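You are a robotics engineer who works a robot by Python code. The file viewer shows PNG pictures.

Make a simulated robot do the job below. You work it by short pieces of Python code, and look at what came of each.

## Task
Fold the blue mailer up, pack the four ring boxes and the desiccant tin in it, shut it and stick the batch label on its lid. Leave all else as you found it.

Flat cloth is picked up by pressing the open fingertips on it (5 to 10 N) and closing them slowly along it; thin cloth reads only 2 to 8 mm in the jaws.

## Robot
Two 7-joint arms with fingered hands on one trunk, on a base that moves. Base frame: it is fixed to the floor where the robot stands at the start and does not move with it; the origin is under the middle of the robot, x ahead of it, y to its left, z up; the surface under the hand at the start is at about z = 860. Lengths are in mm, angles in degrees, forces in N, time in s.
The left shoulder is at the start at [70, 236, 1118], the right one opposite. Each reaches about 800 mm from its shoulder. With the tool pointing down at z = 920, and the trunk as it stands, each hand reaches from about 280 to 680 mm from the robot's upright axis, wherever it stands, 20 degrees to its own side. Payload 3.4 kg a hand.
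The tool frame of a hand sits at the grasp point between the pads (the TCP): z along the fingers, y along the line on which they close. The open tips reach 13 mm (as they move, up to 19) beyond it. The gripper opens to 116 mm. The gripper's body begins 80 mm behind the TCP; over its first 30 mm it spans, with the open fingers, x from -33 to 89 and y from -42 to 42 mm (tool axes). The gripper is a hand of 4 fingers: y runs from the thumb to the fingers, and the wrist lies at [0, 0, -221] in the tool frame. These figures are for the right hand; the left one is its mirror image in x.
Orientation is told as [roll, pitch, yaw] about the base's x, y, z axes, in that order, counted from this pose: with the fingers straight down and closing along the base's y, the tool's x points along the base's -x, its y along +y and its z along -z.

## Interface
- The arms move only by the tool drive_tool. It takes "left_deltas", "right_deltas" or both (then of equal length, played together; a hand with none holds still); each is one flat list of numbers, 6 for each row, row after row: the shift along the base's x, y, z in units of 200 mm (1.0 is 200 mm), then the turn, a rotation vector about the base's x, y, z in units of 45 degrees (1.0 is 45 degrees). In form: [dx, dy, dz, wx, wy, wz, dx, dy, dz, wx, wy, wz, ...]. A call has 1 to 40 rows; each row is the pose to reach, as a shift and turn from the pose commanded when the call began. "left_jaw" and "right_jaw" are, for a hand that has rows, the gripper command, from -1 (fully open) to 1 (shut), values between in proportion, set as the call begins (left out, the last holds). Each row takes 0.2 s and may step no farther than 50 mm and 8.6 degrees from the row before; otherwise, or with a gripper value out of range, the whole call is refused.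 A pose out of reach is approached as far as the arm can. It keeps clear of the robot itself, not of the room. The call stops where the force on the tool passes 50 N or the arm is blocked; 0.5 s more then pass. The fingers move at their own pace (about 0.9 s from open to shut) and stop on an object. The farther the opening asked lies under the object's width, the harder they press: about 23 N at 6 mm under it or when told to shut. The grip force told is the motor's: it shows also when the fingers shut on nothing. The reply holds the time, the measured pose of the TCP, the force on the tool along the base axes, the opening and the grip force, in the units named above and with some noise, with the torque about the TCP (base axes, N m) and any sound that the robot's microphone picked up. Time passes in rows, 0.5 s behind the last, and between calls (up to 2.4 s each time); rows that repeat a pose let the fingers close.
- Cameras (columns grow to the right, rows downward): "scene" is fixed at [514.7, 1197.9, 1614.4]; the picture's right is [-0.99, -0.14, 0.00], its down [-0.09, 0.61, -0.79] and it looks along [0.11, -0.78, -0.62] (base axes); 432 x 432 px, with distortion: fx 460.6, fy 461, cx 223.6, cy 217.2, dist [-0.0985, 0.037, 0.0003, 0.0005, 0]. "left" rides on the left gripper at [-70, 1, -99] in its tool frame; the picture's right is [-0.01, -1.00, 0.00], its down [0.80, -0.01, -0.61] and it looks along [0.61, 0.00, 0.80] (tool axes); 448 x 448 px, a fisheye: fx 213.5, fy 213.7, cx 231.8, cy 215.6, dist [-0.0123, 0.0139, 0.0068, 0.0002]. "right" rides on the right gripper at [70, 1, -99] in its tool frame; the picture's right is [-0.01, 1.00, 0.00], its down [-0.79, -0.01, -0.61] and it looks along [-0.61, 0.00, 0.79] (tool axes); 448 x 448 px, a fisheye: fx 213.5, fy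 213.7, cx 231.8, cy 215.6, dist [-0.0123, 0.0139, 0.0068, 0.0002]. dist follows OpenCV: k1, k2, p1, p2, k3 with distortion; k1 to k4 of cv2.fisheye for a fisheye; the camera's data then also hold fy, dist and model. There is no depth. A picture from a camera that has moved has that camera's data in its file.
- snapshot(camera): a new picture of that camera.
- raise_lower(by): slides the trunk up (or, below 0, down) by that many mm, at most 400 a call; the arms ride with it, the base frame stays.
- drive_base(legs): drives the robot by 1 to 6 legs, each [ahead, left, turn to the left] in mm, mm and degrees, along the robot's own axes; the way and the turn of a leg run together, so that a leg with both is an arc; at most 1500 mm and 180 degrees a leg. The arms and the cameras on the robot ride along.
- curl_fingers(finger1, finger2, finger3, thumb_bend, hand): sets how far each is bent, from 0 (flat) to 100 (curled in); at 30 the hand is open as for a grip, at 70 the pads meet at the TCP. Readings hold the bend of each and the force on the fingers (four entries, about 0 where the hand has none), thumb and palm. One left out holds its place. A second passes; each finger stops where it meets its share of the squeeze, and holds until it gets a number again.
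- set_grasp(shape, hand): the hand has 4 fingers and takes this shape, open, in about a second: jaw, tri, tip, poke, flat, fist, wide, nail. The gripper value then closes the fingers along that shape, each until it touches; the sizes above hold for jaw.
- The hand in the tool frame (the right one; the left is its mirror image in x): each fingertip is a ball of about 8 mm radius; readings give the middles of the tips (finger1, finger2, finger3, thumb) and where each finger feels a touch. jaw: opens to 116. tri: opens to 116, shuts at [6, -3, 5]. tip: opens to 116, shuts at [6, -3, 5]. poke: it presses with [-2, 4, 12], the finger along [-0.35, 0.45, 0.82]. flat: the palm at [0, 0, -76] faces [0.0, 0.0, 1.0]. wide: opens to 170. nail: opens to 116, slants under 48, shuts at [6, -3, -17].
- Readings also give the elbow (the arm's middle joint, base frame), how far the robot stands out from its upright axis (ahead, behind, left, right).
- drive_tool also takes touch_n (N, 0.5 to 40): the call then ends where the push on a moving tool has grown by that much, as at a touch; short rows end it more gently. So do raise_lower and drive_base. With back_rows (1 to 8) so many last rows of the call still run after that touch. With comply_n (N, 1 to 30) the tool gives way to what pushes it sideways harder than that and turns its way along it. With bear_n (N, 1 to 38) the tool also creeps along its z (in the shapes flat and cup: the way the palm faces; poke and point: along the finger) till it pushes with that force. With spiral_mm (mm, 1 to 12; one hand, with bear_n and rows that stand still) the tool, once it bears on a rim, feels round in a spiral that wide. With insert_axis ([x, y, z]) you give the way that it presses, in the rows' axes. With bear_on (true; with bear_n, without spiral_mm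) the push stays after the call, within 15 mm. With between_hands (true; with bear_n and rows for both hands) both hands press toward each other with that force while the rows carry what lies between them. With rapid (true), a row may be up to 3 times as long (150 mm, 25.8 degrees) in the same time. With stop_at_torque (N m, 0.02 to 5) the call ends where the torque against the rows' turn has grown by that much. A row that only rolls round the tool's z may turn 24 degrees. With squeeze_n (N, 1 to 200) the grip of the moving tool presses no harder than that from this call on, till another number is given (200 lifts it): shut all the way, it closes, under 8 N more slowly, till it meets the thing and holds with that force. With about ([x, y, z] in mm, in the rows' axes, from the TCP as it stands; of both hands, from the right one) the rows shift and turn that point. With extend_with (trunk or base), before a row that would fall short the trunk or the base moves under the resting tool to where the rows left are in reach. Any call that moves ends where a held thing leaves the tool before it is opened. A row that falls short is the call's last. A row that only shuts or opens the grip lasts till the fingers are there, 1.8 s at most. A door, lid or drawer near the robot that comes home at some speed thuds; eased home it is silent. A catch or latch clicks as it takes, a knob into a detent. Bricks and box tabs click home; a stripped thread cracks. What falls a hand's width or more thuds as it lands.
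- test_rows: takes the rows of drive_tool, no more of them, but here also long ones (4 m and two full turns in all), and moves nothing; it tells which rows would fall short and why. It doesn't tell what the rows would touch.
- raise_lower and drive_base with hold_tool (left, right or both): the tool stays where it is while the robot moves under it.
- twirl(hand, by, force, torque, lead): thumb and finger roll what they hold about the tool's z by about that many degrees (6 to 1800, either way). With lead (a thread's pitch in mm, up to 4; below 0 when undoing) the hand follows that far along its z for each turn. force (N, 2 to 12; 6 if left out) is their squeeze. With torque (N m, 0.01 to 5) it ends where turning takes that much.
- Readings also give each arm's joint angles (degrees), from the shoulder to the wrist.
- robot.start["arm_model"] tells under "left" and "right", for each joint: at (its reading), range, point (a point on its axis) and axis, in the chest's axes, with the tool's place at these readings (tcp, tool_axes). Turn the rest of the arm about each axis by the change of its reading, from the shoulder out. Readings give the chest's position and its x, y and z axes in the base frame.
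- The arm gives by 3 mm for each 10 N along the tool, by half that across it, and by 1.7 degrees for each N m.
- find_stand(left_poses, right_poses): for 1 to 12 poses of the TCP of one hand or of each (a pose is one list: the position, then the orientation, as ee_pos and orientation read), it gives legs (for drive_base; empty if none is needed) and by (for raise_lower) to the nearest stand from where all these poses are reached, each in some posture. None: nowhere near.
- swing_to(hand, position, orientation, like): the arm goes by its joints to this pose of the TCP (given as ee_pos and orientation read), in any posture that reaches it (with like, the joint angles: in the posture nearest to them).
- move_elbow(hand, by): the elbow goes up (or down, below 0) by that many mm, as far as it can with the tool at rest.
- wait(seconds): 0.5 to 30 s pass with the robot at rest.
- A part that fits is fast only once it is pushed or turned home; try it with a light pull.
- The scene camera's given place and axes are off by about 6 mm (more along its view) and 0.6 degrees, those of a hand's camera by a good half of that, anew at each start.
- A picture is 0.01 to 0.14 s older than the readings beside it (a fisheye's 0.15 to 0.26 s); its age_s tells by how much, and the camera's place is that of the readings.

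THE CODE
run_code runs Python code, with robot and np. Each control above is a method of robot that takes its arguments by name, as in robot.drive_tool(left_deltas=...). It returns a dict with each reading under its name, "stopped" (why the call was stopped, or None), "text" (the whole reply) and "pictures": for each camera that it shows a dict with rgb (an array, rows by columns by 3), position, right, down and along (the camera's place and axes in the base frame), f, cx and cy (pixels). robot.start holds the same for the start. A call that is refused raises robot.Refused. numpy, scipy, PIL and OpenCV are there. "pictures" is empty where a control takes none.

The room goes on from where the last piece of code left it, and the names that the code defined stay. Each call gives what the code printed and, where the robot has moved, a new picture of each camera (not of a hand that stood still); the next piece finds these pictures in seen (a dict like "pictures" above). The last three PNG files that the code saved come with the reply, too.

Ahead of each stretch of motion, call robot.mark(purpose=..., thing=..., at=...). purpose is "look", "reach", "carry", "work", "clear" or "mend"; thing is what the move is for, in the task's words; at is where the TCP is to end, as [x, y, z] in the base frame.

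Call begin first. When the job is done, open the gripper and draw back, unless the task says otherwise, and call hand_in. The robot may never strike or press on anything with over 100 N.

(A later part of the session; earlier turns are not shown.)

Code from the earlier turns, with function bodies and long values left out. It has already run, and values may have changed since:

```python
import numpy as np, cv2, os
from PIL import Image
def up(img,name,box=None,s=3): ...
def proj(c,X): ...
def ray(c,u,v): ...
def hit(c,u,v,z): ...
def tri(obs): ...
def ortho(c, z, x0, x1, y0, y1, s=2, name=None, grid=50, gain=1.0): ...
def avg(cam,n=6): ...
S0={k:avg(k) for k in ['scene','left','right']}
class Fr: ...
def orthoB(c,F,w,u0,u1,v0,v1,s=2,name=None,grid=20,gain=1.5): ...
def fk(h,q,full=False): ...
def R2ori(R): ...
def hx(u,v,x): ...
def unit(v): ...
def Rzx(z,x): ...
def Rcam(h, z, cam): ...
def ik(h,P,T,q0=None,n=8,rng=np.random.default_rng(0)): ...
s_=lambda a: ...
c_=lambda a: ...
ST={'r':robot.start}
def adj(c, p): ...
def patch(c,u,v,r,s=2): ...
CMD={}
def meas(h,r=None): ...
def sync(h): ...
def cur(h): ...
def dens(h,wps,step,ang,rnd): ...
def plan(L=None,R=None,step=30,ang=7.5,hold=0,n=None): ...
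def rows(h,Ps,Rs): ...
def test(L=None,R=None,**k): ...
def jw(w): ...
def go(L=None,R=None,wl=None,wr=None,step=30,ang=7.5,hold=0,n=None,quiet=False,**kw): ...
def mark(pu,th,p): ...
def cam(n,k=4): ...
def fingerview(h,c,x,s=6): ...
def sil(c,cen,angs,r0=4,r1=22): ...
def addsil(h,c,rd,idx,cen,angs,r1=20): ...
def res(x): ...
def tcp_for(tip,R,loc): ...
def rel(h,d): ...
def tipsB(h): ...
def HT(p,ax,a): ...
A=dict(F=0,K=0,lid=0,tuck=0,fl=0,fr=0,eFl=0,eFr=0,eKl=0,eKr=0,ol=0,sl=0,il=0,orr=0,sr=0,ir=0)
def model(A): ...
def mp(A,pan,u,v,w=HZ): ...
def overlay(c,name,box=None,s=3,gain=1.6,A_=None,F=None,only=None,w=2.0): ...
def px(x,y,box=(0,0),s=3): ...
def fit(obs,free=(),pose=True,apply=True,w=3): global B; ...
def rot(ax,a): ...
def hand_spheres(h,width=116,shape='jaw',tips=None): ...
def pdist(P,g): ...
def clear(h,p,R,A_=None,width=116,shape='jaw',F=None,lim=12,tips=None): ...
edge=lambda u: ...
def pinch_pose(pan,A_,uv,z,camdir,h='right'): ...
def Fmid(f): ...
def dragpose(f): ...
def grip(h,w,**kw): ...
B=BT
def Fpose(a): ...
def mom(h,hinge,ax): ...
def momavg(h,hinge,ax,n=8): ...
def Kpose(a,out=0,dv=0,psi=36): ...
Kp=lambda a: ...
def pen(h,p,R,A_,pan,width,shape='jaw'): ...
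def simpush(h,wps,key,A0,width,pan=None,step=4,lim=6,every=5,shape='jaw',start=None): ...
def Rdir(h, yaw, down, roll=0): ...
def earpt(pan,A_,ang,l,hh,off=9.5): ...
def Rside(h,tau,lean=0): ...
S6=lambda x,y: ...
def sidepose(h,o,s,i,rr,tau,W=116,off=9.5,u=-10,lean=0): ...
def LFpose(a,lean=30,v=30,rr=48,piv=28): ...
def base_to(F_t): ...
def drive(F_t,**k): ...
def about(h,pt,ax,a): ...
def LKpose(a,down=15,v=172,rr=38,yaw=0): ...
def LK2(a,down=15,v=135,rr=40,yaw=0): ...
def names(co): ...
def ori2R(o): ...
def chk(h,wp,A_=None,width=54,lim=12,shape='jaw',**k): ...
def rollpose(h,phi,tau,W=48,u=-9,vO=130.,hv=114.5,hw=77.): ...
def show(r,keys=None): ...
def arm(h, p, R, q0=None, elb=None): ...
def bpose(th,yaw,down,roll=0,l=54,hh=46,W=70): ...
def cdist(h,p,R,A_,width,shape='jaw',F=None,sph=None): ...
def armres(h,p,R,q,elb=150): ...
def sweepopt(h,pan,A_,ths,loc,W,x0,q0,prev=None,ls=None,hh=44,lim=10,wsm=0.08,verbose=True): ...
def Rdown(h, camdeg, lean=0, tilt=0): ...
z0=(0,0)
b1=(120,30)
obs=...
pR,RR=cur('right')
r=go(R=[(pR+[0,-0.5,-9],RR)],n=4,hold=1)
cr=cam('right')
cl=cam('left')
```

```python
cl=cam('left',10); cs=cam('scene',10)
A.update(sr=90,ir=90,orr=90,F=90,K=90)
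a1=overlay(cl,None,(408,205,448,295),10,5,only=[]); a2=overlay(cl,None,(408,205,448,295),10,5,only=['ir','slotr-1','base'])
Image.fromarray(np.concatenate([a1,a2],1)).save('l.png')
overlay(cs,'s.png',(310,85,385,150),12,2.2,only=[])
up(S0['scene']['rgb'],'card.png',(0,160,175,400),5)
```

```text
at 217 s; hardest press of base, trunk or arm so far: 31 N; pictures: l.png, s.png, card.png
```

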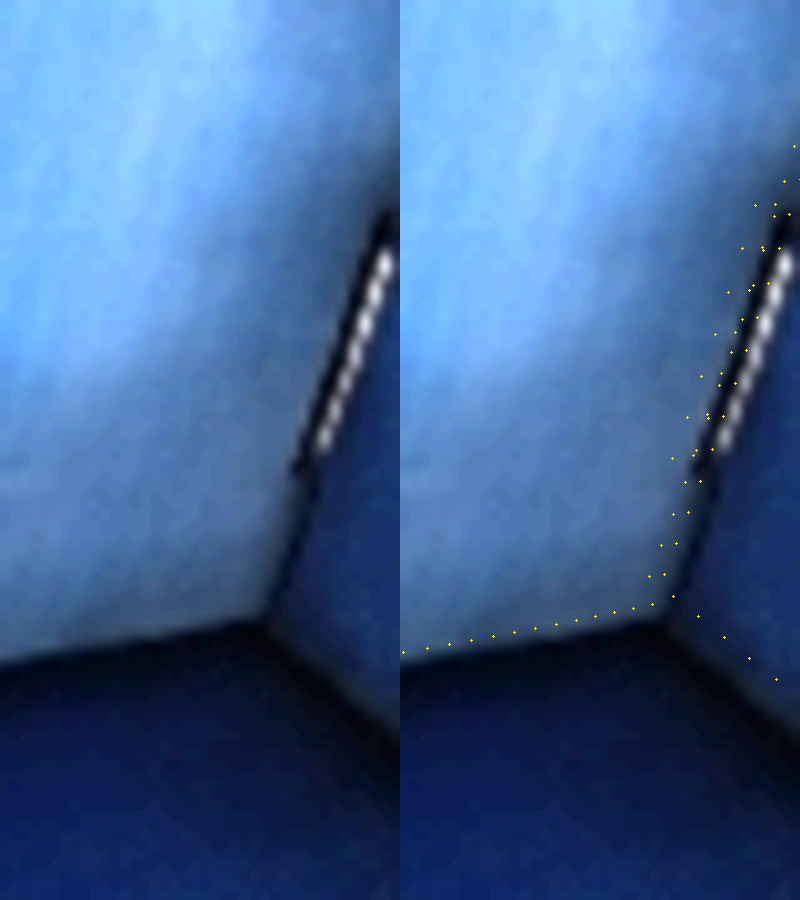

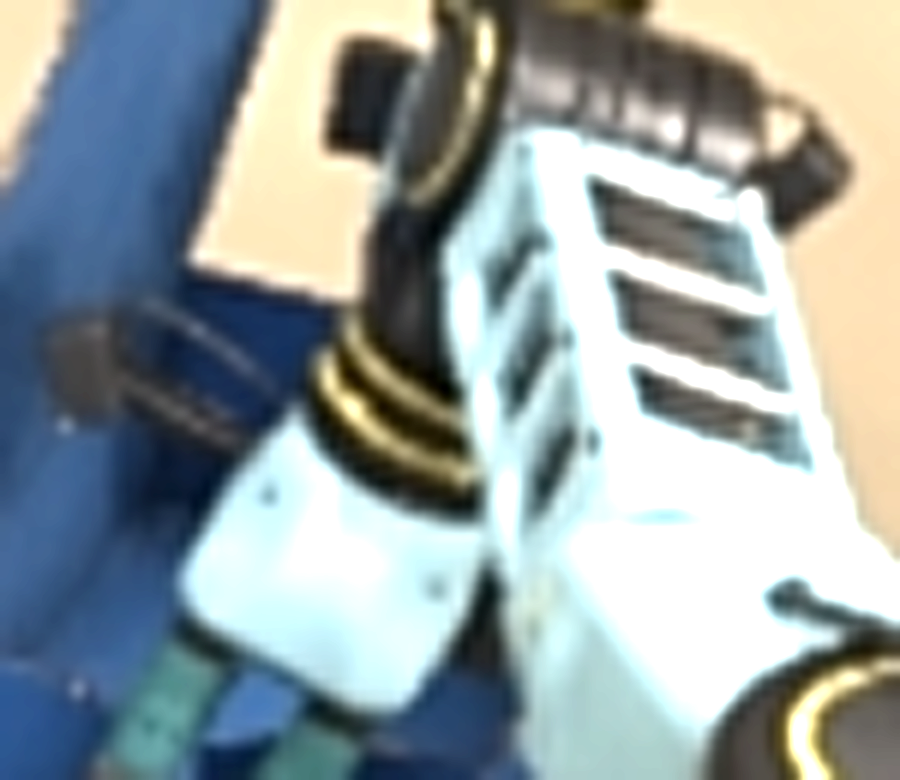

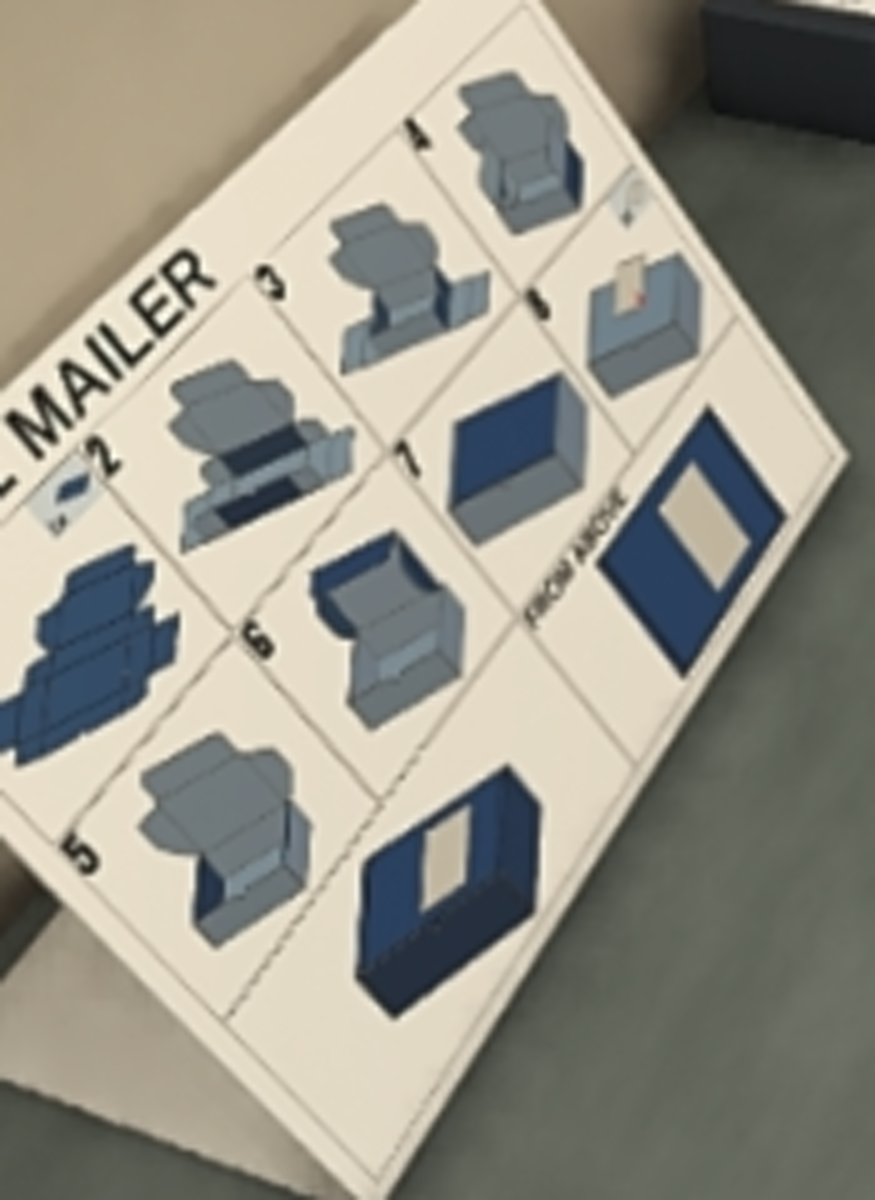

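```python
def leanpose(h,th,wt,u,v):
    R_=rot([0,-1,0],th)@Rside(h,0); return np.array([u,v,wt+19*s_(abs(th))+5*c_(th)]),R_
wp=[leanpose('right',12,24,-4,-117.3),leanpose('right',24,20,3,-117.3),leanpose('right',35,19,9,-117.3)]
for p_,R_ in wp: print(p_.round(1),R_[:,2].round(2),clear('right',p_,R_,A,11,lim=8))
test(R=wp)
sync('right'); pm=B.b(ST['r']['right_ee_pos']); print(cur('right')[0],pm)
```

```text
[  -4.  -117.3   32.8] [ 0.21  0.   -0.98] [('eFr', 'tip0', 1.8), ('eKr', 'tip2', 3.8), ('orr', 'tip2', 0.8), ('ir', 'tip0', 0.7)]
[   3.  -117.3   32.3] [ 0.41  0.   -0.91] [('eFr', 'tip0', 1.4), ('eKr', 'tip2', 3.8), ('orr', 'tip2', 0.8), ('ir', 'tip0', 0.7)]
[   9.  -117.3   34. ] [ 0.57  0.   -0.82] [('eFr', 'tip0', 1.1), ('eKr', 'tip2', 3.8), ('orr', 'tip2', 0.8), ('sr', 'palm', 6.8), ('ir', 'tip0', 0.7)]
TEST 5 every row is in reach
right fingertips at the last pose, as now bent (base frame): [[279.0, -266.0, 880.0], [308.0, -277.0, 901.0], [302.0, -295.0, 900.0], [274.0, -284.0, 879.0]]
[ -10.60726581 -114.83618185   20.62974766] [ -10.18854355 -115.36095246   31.3       ]
at 217 s; hardest press of base, trunk or arm so far: 31 N; pictures: scene
```

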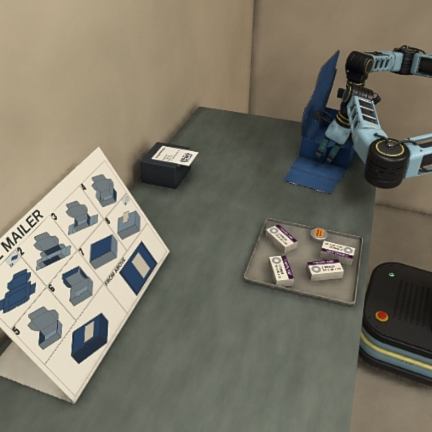

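```python
CMD['right']=(B.w([-9.08,-116.87,17.45]),B.R@Rside('right',0))
r=go(R=[(np.array([-9,-117,32]),None)],n=2)
r=grip('right',0,squeeze_n=2); show(r); sync('right')
wp=[leanpose('right',12,24.5,-5,-117.3),leanpose('right',24,22,1,-117.3),leanpose('right',35,21,7,-117.3)]
r=go(R=wp,ang=6)
cr=cam('right'); cl=cam('left'); overlay(cr,'r.png',None,2,2.5,only=[]); overlay(cl,'l.png',(408,205,448,295),10,5,only=[]); print(tipsB('right'))
```

```text
t 217.3 stopped: None
L box [ -1.4 117.   23.6] z [ 0.3   0.01 -0.95] x [-0.95 -0.01 -0.3 ] F [-1.3  1.  23.5] T [ 0.09 -0.32  0.02] w 0.7 g 11.9 ff [16.8, 10.4, 10.1, 0.0, 16.8, 0.0] q [83, 50, -81, 122, -109, 89, -22] elb [-208.  385.  208.]
R box [  -9.5 -115.5   32.9] z [ 0.   -0.01 -1.  ] x [-1.  0. -0.] F [ 1.9 -2.1  5.2] T [-0.02 -0.1  -0.03] w 20.5 g 23.1 ff [15.0, 16.3, 18.5, 0.0, 15.0, 0.0] q [80, 31, -74, 105, 84, -103, -15] elb [-114. -393.  193.]
  >> left_touch: [[-18.0, 5.2, 4.5], [18.5, 0.6, 3.6], [17.9, -1.5, 2.6], [-18.2, 1.6, 2.7]]
  >> right_touch: [[18.5, 2.8, 0.7], [-18.8, 2.6, 0.1], [-19.3, -6.2, 0.6], [17.6, -5.4, 1.5]]
t 218.1 stopped: None
L box [ -1.3 117.1  23.6] z [ 0.3   0.01 -0.95] x [-0.95 -0.01 -0.3 ] F [-0.9  0.8 22.8] T [ 0.1  -0.33 -0.01] w 0.7 g 11.8 ff [16.8, 10.2, 10.2, 0.1, 16.7, 0.0] q [82, 50, -81, 122, -109, 89, -22] elb [-210.  386.  210.]
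R box [ -10.1 -115.2   32.9] z [-0.   -0.01 -1.  ] x [-1.  0. -0.] F [ 0.3 -0.5  3.1] T [-0.02 -0.03  0.  ] w 19.3 g 3.5 ff [0.7, 0.7, 1.5, 0.0, 0.3, 0.0] q [80, 31, -74, 105, 84, -103, -15] elb [-117. -392.  194.]
  >> left_touch: [[-17.3, 4.9, 3.7], [19.6, 1.1, 3.3], [17.6, -1.5, 3.2], [-17.3, 1.9, 2.7]]
  >> right_touch: [[18.8, 4.1, 2.2], [-18.4, 4.5, 2.0], [-18.8, -6.0, 2.8], [17.4, -7.1, 3.0]]
t 218.9 stopped: stopped in row 2 (right hand): the held thing left the tool; the commanded pose is now the measured one
L box [ -1.4 118.2  25.7] z [ 0.3   0.01 -0.95] x [-0.95 -0.01 -0.3 ] F [-4.  -0.8  7.7] T [0.01 0.01 0.03] w 0.5 g 11.8 ff [12.5, 10.5, 10.3, 0.0, 13.0, 0.0] q [83, 50, -81, 122, -108, 89, -22] elb [-210.  386.  208.]
R box [  -9.4 -114.    31. ] z [ 0.01 -0.01 -1.  ] x [-1.    0.   -0.01] F [ 0.6 -0.7  1.3] T [-0.01 -0.03 -0.03] w 16.1 g 2.3 ff [0.7, 0.8, 1.5, 0.0, 0.6, 0.0] q [80, 32, -74, 106, 83, -102, -15] elb [-117. -392.  192.]
  >> left_touch: [[-18.6, 4.7, 4.1], [19.4, 0.9, 2.7], [18.5, -1.6, 3.1], [-17.7, 1.7, 3.9]]
  >> right_touch: [[19.4, 6.6, 4.5], [-19.7, 7.6, 4.8], [-19.5, -8.1, 4.3], [18.1, -7.9, 4.6]]
[[ -28.5  -99.7   27.2]
 [   9.6  -99.3   26.5]
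 [   9.5 -128.5   27.9]
 [ -26.7 -129.2   27.5]]
at 219 s; hardest press of base, trunk or arm so far: 31 N; pictures: scene, right, r.png, l.png
```

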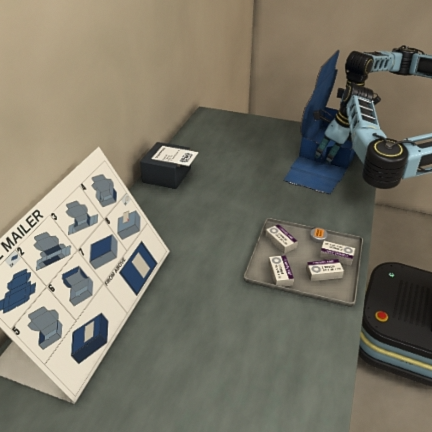

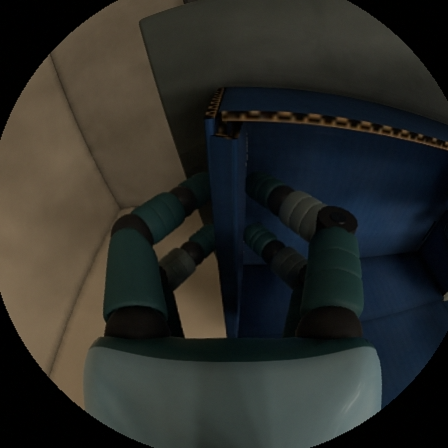

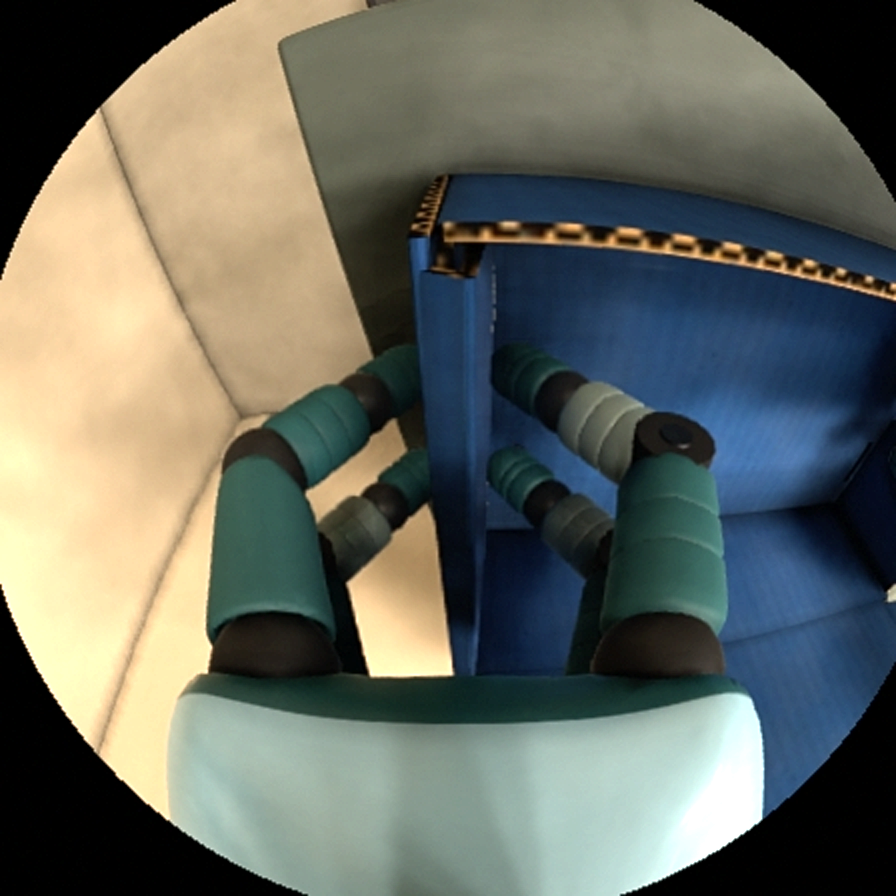

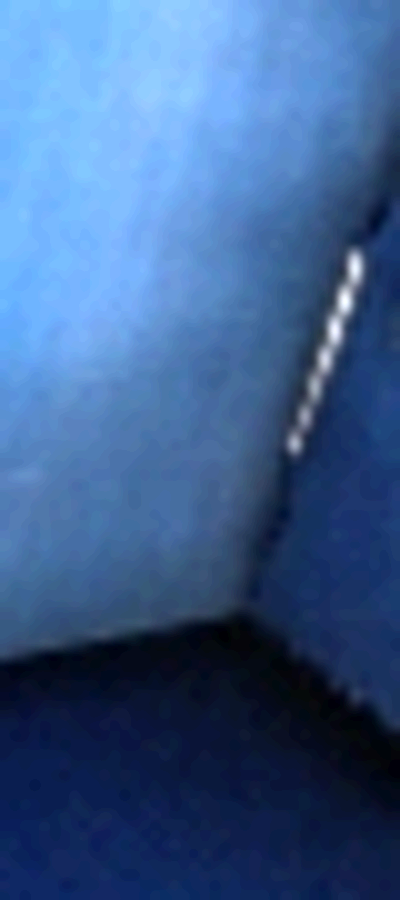

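```python
sync('left'); sync('right')
wp=[leanpose('right',12,24.5,-5,-115),leanpose('right',24,22,1,-115.5),leanpose('right',35,21,7,-115.5)]
r=go(R=wp,L=[(rel('left',[1,0,-4]),None)],ang=6)
cr=cam('right'); cl=cam('left'); overlay(cr,'r.png',None,2,2.5,only=[]); overlay(cl,'l.png',(408,205,448,295),10,5,only=[]); print(tipsB('right'))
```

```text
t 220.8 stopped: None
L box [ -0.7 117.9  25.2] z [ 0.3   0.01 -0.95] x [-0.95 -0.01 -0.3 ] F [-2.  -0.1 12.3] T [ 0.02 -0.1   0.02] w 0.3 g 12.3 ff [13.3, 10.6, 10.7, 0.0, 13.3, 0.0] q [83, 50, -81, 122, -109, 89, -22] elb [-206.  388.  209.]
R box [   5.1 -116.4   36.9] z [ 0.57 -0.   -0.82] x [-0.82  0.   -0.57] F [-0.8  0.5  0.5] T [0.01 0.04 0.  ] w 15.0 g 2.0 ff [1.1, 0.3, 0.4, 0.0, 0.5, 0.0] q [80, 38, -83, 129, 49, -97, 0] elb [-130. -418.  190.]
  >> left_touch: [[-17.4, 4.9, 4.0], [17.8, 1.3, 3.4], [19.1, -2.1, 2.2], [-17.8, 2.3, 3.0]]
  >> right_touch: [[19.2, 8.2, 4.7], [-18.0, 6.1, 5.6], [-18.0, -7.0, 3.3], [18.0, -7.8, 3.8]]
[[  -8.6 -101.5   22.9]
 [  23.3 -101.7   43.9]
 [  22.5 -131.    44.8]
 [  -7.2 -131.6   24.2]]
at 221 s; hardest press of base, trunk or arm so far: 31 N; pictures: scene, right, r.png, l.png
```

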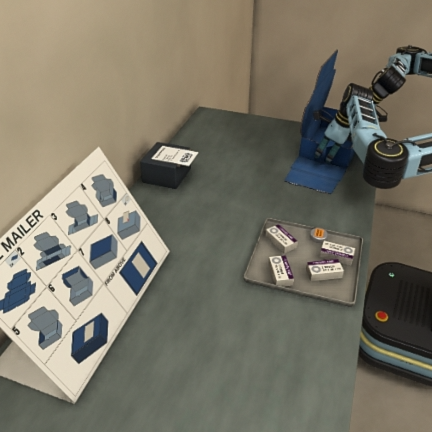

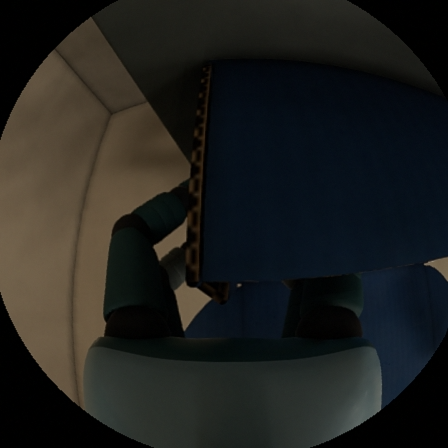

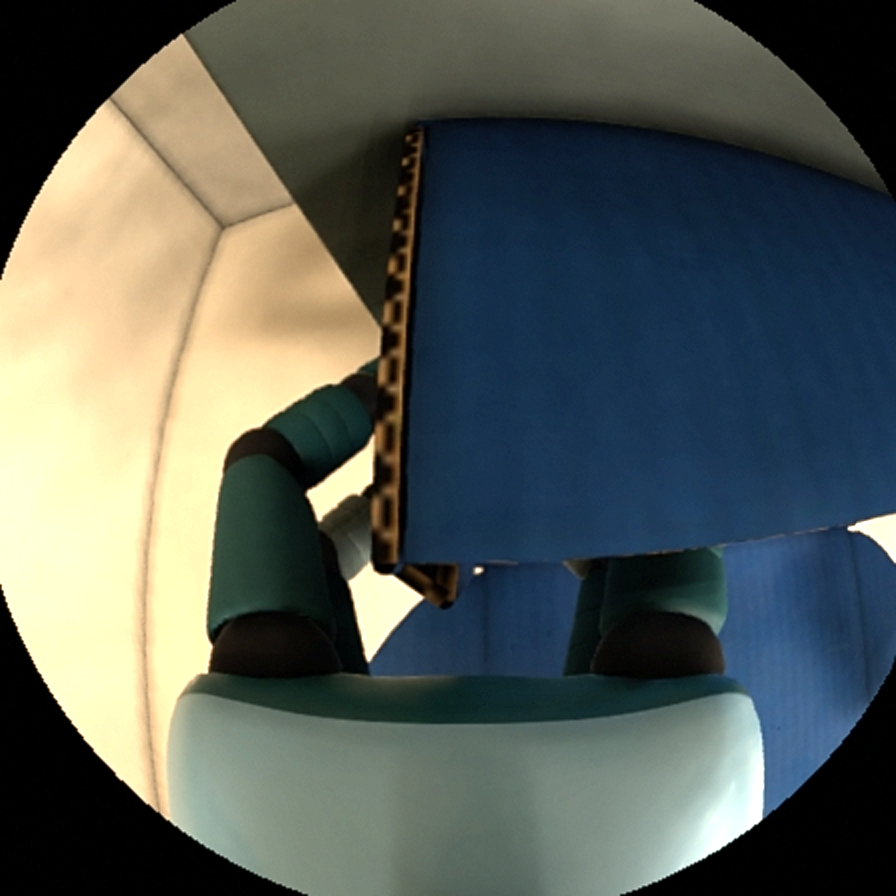

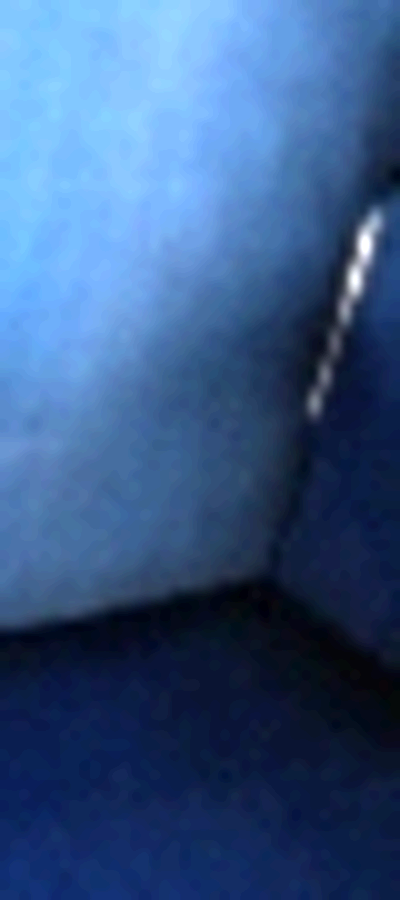

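```python
r=grip('right',0,squeeze_n=5); show(r)
r=go(R=[(rel('right',[0,-1,-15]),None)],n=6,hold=2)
print([l for l in r['text'].split('\n') if not l.startswith(('left_','right_','chest','stands','robot','trunk'))])
cr=cam('right'); cl=cam('left'); overlay(cr,'r.png',None,2,2.5,only=[]); overlay(cl,'l.png',(408,205,448,295),10,5,only=[]); print(tipsB('right'))
```

```text
t 221.3 stopped: None
L box [-1.00e-01  1.17e+02  2.43e+01] z [ 0.3   0.01 -0.95] x [-0.95 -0.01 -0.3 ] F [-1.4  0.3 12.9] T [ 0.04 -0.1   0.03] w 0.3 g 11.8 ff [13.4, 10.7, 10.7, 0.0, 13.2, 0.1] q [83, 50, -81, 122, -109, 89, -22] elb [-206.  388.  209.]
R box [   5.8 -115.5   36.7] z [ 0.57 -0.   -0.82] x [-0.82  0.   -0.57] F [-0.7 -1.7 -0.5] T [-0.01  0.04  0.  ] w 14.2 g 5.3 ff [1.6, 1.8, 2.2, 0.1, 2.5, 0.0] q [80, 38, -83, 129, 49, -97, 0] elb [-130. -418.  190.]
  >> left_touch: [[-18.8, 5.3, 3.4], [18.3, 1.0, 2.7], [19.2, -2.4, 2.8], [-17.5, 2.1, 2.9]]
  >> right_touch: [[18.4, 5.7, 4.3], [-19.2, 5.3, 3.8], [-17.8, -6.0, 3.0], [17.7, -6.7, 3.9]]
t 223.1 stopped: None
L box [-1.000e-01  1.174e+02  2.430e+01] z [ 0.31  0.01 -0.95] x [-0.95 -0.01 -0.31] F [ 0.1  1.  13.7] T [ 0.05 -0.07  0.03] w 0.3 g 12.5 ff [13.4, 10.6, 10.7, 0.0, 13.2, 0.1] q [82, 50, -81, 122, -109, 89, -22] elb [-206.  388.  209.]
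R box [   7.  -116.7   24.2] z [ 0.57  0.   -0.82] x [-0.82  0.   -0.57] F [ 1.5 -1.1 13.2] T [ 0.09  0.12 -0.07] w 13.3 g 4.5 ff [8.7, 2.6, 3.1, 0.0, 3.1, 0.6] q [78, 38, -84, 129, 47, -96, 0] elb [-130. -421.  186.]
  >> left_touch: [[-18.6, 4.8, 3.3], [18.0, 0.5, 3.1], [19.6, -1.8, 3.1], [-18.3, 2.0, 2.9]]
  >> right_touch: [[21.8, 10.0, 10.1], [-19.2, 3.4, 2.6], [-18.2, -4.8, 3.4], [18.0, -6.1, 3.0]]
['clock: 223.1', "right joints allow a turn about the tool's z of: [200.0, -200.0]", 'hardest press of base, trunk or arm so far: 31 N']
[[  -6.  -106.2   11. ]
 [  24.5 -105.9   32.6]
 [  23.6 -127.6   32.5]
 [  -6.3 -128.8   11.7]]
at 223 s; hardest press of base, trunk or arm so far: 31 N; pictures: scene, right, r.png, l.png
```

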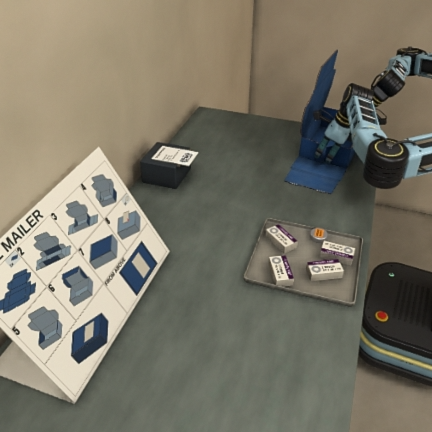

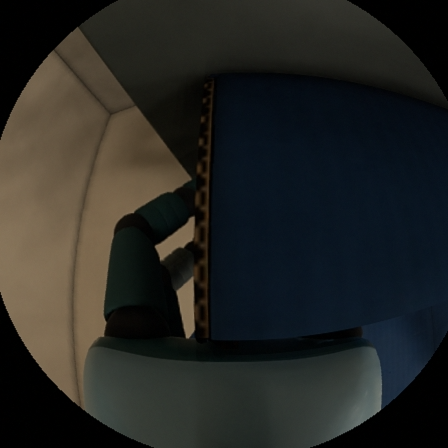

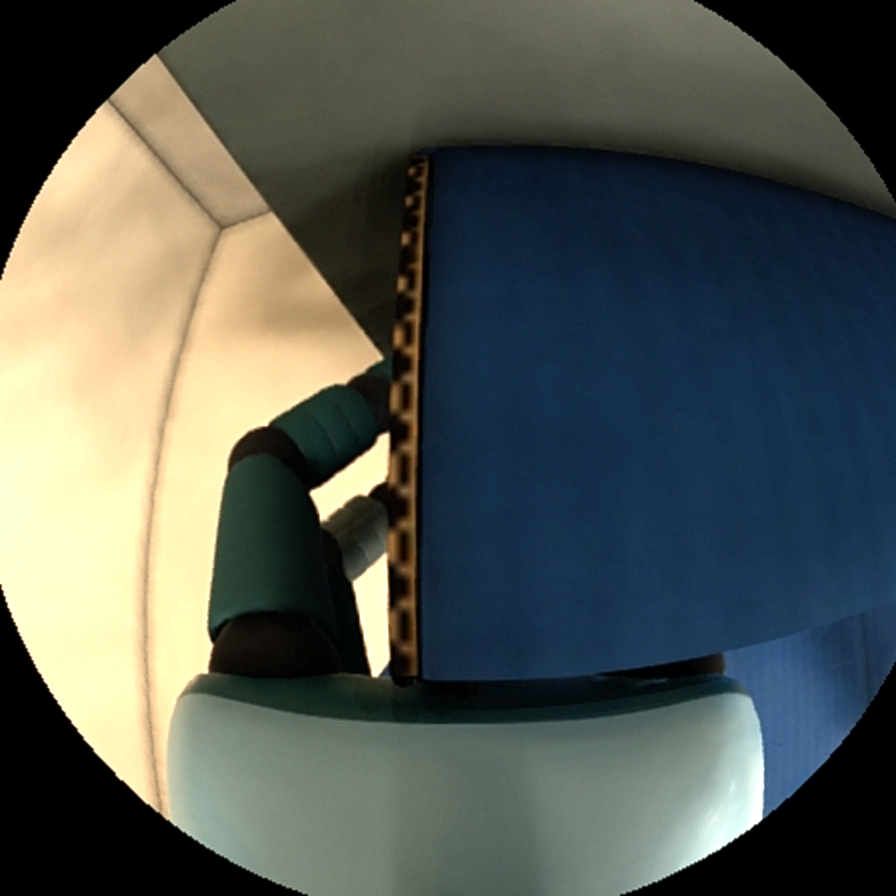

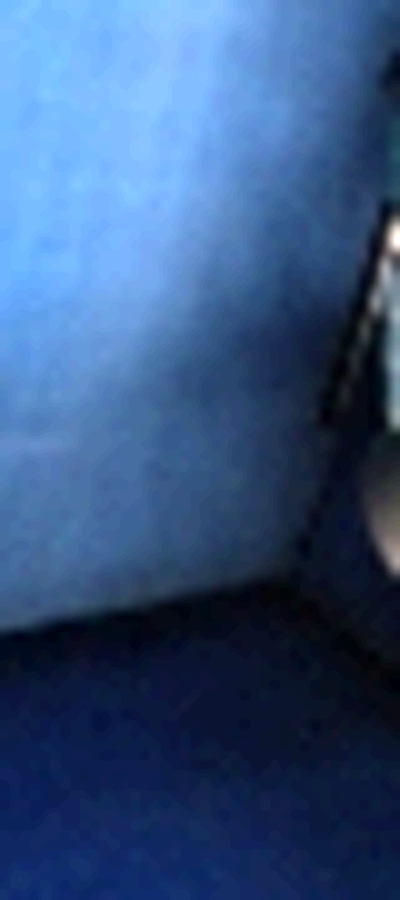

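```python
R_=rot([0,-1,0],43)@Rside('right',0)
r=go(R=[(np.array([13,-117,33]),R_),(np.array([15,-117,24]),R_)],step=2.5,ang=3,hold=2)
print([l for l in r['text'].split('\n') if not l.startswith(('left_','right_','chest','stands','robot','trunk'))])
cr=cam('right'); cl=cam('left'); overlay(cr,'r.png',None,2,2.5,only=[]); overlay(cl,'l.png',(408,205,448,295),10,5,only=[]); print(tipsB('right'))
```

```text
off right 3.2 0.1
t 225.6 stopped: None
L box [ -0.2 117.5  24.3] z [ 0.31  0.01 -0.95] x [-0.95 -0.01 -0.31] F [ 0.8  0.1 12.3] T [ 0.02 -0.1   0.02] w 0.3 g 12.1 ff [13.1, 10.5, 10.8, 0.0, 13.1, 0.0] q [82, 50, -81, 121, -109, 89, -22] elb [-206.  388.  209.]
R box [  12.  -116.6   31.9] z [ 0.66 -0.   -0.75] x [-0.75 -0.   -0.66] F [-3.7 -0.8 19.4] T [-0.05  1.05 -0.03] w 13.2 g 5.1 ff [2.1, 2.5, 3.2, 0.1, 3.1, 15.1] q [78, 38, -87, 131, 40, -96, 2] elb [-130. -418.  188.]
  >> left_touch: [[-18.0, 4.8, 4.0], [18.1, 0.3, 3.0], [18.7, -2.0, 2.4], [-18.6, 1.9, 3.2]]
  >> right_touch: [[19.0, 3.8, 2.9], [-18.2, 3.9, 3.2], [-18.5, -4.7, 3.2], [17.9, -5.6, 2.9]]
['clock: 225.6', "right joints allow a turn about the tool's z of: [240.0, -220.0]", 'hardest press of base, trunk or arm so far: 31 N']
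[[   0.6 -106.2   17.3]
 [  28.5 -105.7   42.1]
 [  27.6 -127.4   42. ]
 [   0.2 -128.8   18.1]]
at 226 s; hardest press of base, trunk or arm so far: 31 N; pictures: scene, right, r.png, l.png
```

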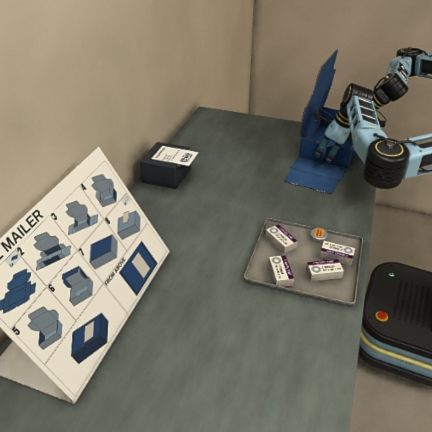

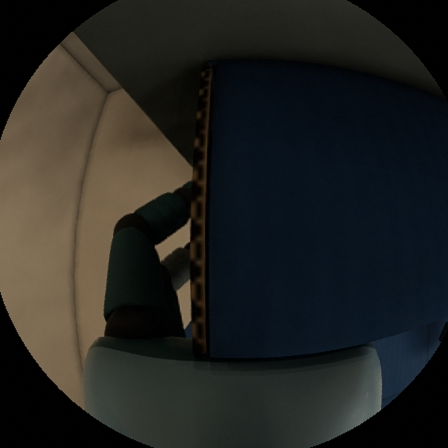

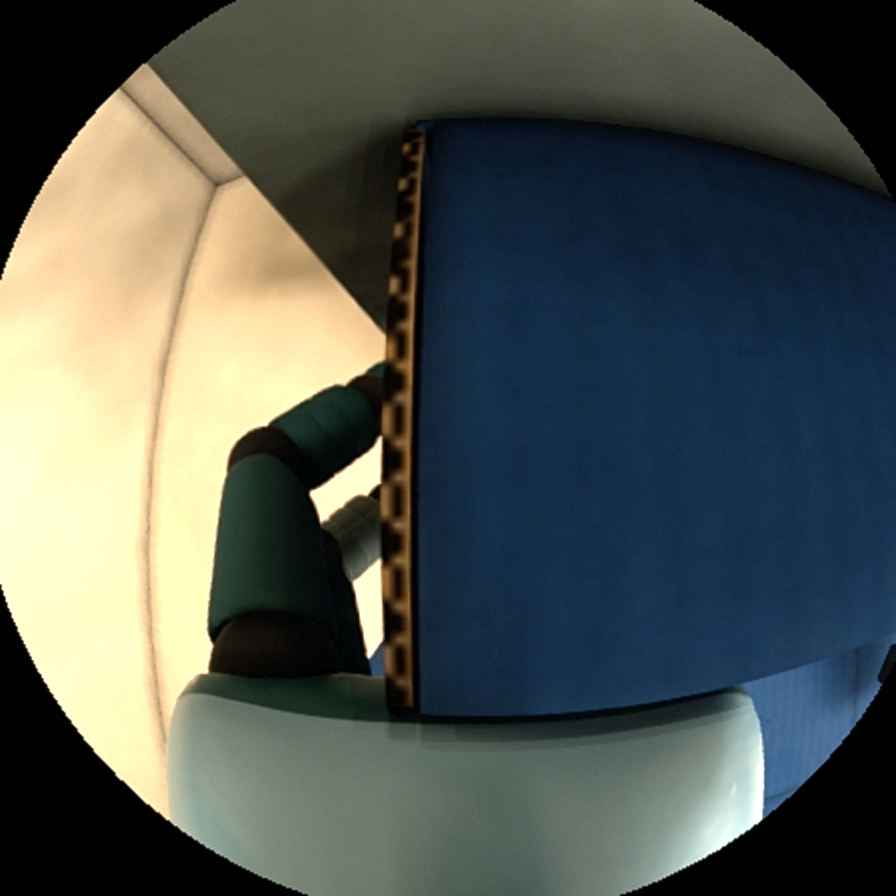

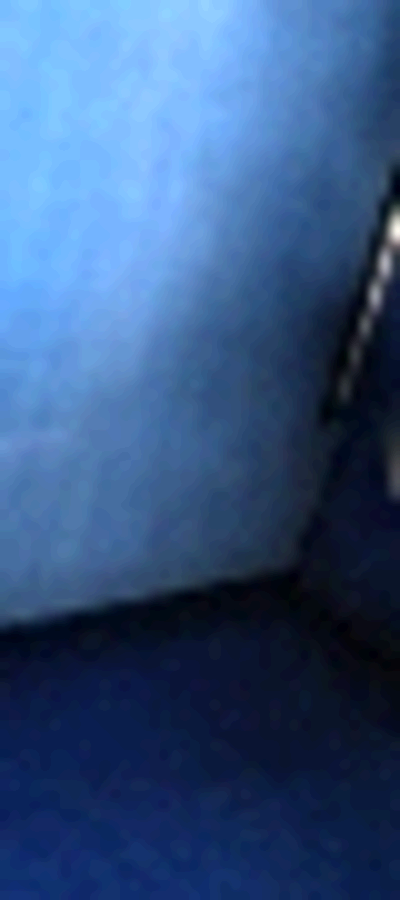

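```python
CMD['right']=(B.w([15,-117,24]),B.R@R_)
R2=rot([0,-1,0],44.5)@Rside('right',0)
r=go(R=[(np.array([16,-117,18]),R2)],n=5,hold=2)
print([l for l in r['text'].split('\n') if not l.startswith(('left_','right_','chest','stands','robot','trunk'))])
cr=cam('right'); cl=cam('left'); overlay(cr,'r.png',None,2,2.5,only=[]); overlay(cl,'l.png',(408,205,448,295),10,5,only=[]); print(tipsB('right'))
```

```text
off right 5.0 0.7
t 227.3 stopped: None
L box [-1.000e-01  1.172e+02  2.520e+01] z [ 0.31  0.01 -0.95] x [-0.95 -0.01 -0.31] F [ 3.1  0.7 10.7] T [ 0.02 -0.09  0.06] w 0.3 g 12.1 ff [13.0, 10.6, 10.7, 0.1, 13.0, 0.1] q [82, 50, -81, 121, -109, 89, -22] elb [-206.  384.  208.]
R box [  12.5 -117.2   30.9] z [ 0.66  0.   -0.75] x [-0.75  0.   -0.66] F [ 0.2 -0.7 34.2] T [-0.13  2.08 -0.15] w 14.0 g 4.6 ff [1.6, 2.3, 3.4, 0.1, 3.4, 28.6] q [80, 38, -88, 131, 40, -95, 3] elb [-131. -419.  188.]
  >> left_touch: [[-18.0, 4.4, 3.2], [17.7, 1.2, 3.4], [19.6, -2.6, 3.2], [-17.8, 2.1, 2.9]]
  >> right_touch: [[18.0, 3.3, 3.6], [-18.8, 4.5, 2.7], [-18.2, -4.6, 2.6], [17.9, -5.7, 2.9]]
['clock: 227.3', "right joints allow a turn about the tool's z of: [240.0, -220.0]", 'hardest press of base, trunk or arm so far: 31 N']
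[[   1.1 -106.7   16.3]
 [  28.9 -106.3   41.2]
 [  28.  -128.    41. ]
 [   0.7 -129.3   17. ]]
at 227 s; hardest press of base, trunk or arm so far: 31 N; pictures: scene, r.png, l.png
```

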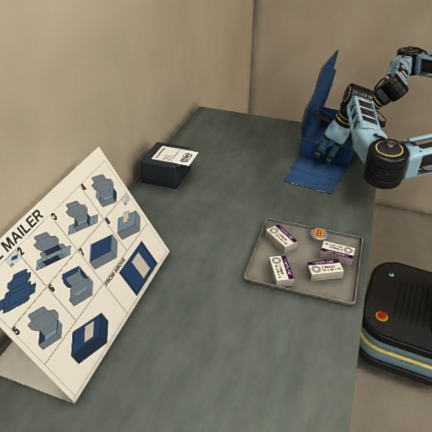

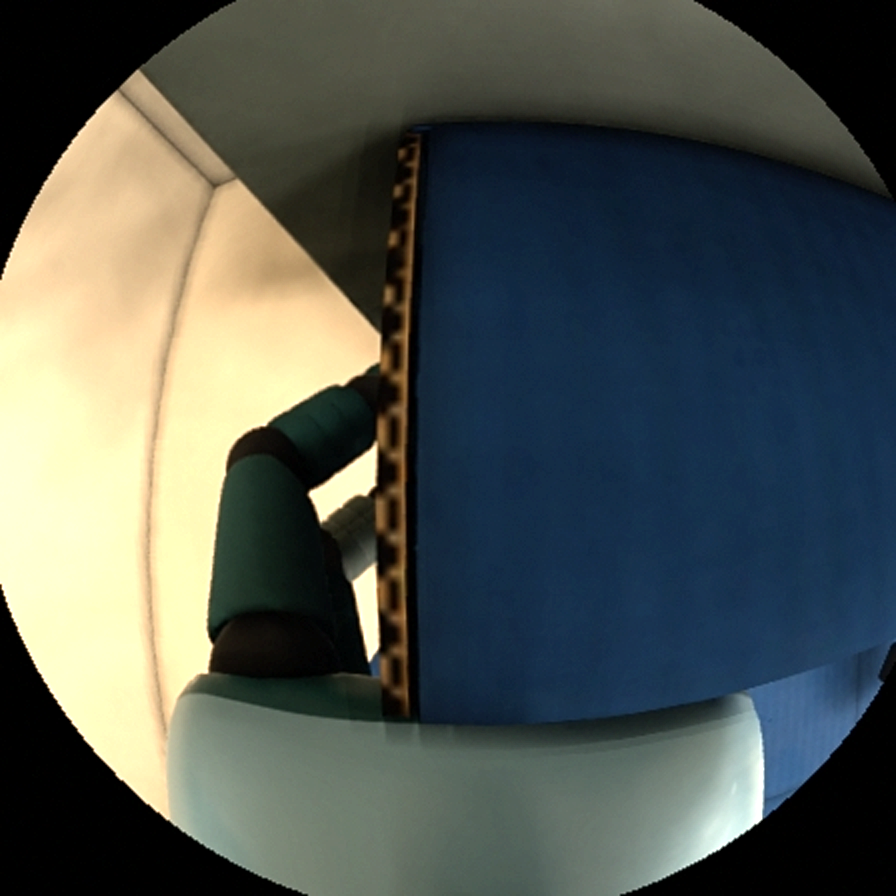

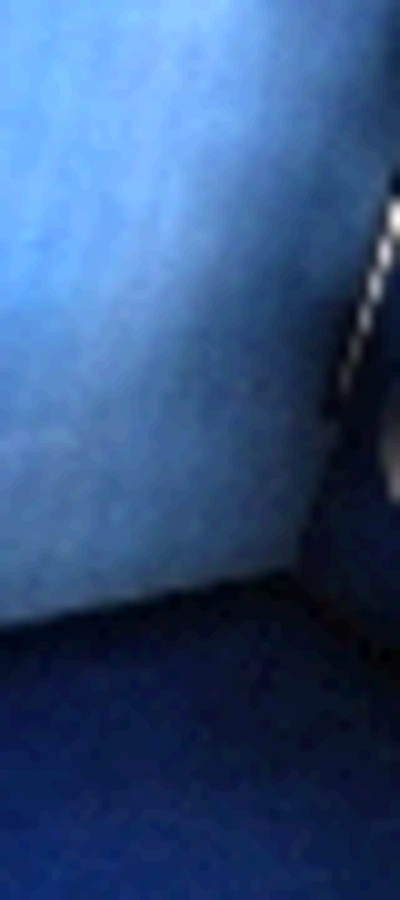

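```python
def extra(r): print([l for l in r['text'].split('\n') if not l.startswith(('left_','right_','chest','stands','robot','trunk','clock','hardest')) and 'joints allow' not in l],[k for k in r if not k.startswith(('left_','right_','chest','stands','robot','trunk'))])
extra(ST['r'])
r=robot.drive_tool(right_deltas=[0]*12,right_jaw=1,squeeze_n=18); show(r); extra(r)
cl=cam('left',8); cr=cam('right'); overlay(cl,'l.png',(408,205,448,295),10,5,only=[]); overlay(cr,'r.png',None,2,2.5,only=[])
```

```text
[] ['stopped', 'text', 'clock', "right joints allow a turn about the tool's z of", 'hardest press of base, trunk or arm so far', 'pictures']
t 227.9 stopped: None
L box [-1.000e-01  1.173e+02  2.540e+01] z [ 0.3   0.01 -0.95] x [-0.95 -0.01 -0.3 ] F [ 1.7  0.2 11.2] T [ 0.03 -0.01  0.  ] w 0.0 g 12.3 ff [13.1, 10.4, 10.4, 0.0, 13.1, 0.1] q [83, 50, -81, 121, -109, 89, -22] elb [-206.  384.  208.]
R box [  12.6 -117.2   30.6] z [ 0.66  0.   -0.75] x [-0.75  0.   -0.66] F [-0.1 -0.4 33.8] T [-0.14  2.13 -0.09] w 13.6 g 17.9 ff [12.4, 13.1, 14.3, 0.0, 14.0, 30.7] q [80, 38, -88, 131, 40, -95, 3] elb [-131. -419.  188.]
  >> left_touch: [[-17.5, 4.9, 4.2], [18.3, 1.1, 4.5], [19.9, -2.8, 4.4], [-17.5, 2.2, 3.0]]
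  >> right_touch: [[18.4, 2.9, 2.7], [-19.7, 4.3, 2.1], [-18.0, -4.2, 3.0], [18.4, -7.0, 3.0]]
[] ['stopped', 'text', 'clock', "right joints allow a turn about the tool's z of", 'hardest press of base, trunk or arm so far', 'pictures']
at 228 s; hardest press of base, trunk or arm so far: 31 N; pictures: scene, l.png, r.png
```

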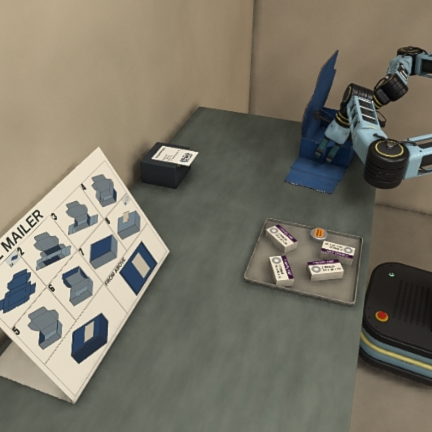

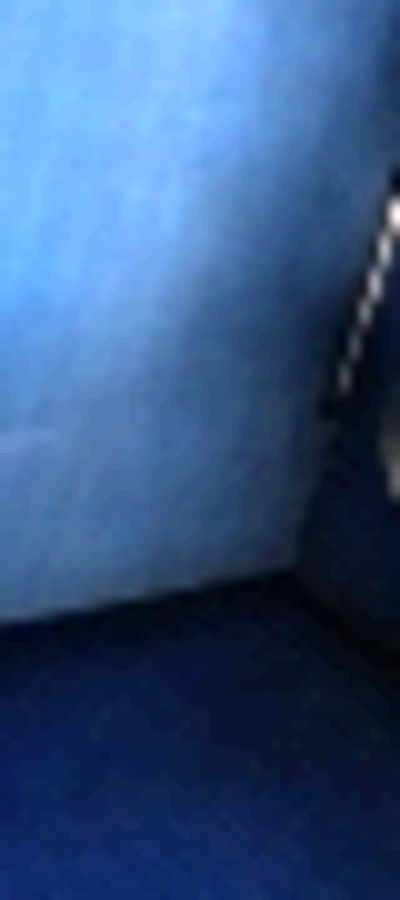

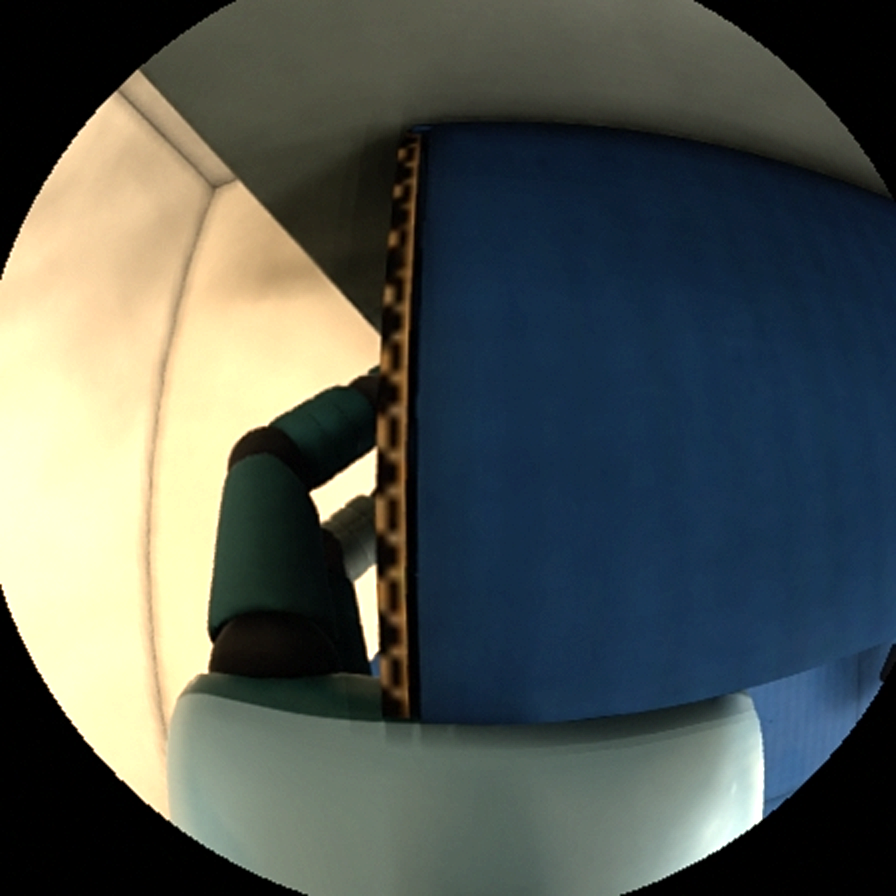

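```python
cl=cam('left',10); cs=cam('scene',10)
overlay(cl,'l.png',(0,0,448,200),3,3.2,only=[]); overlay(cl,'l2.png',(0,180,448,380),3,3.2,only=[]); overlay(cs,'s.png',(280,40,380,200),6,1.8)
```

```text
at 228 s; hardest press of base, trunk or arm so far: 31 N; pictures: l.png, l2.png, s.png
```

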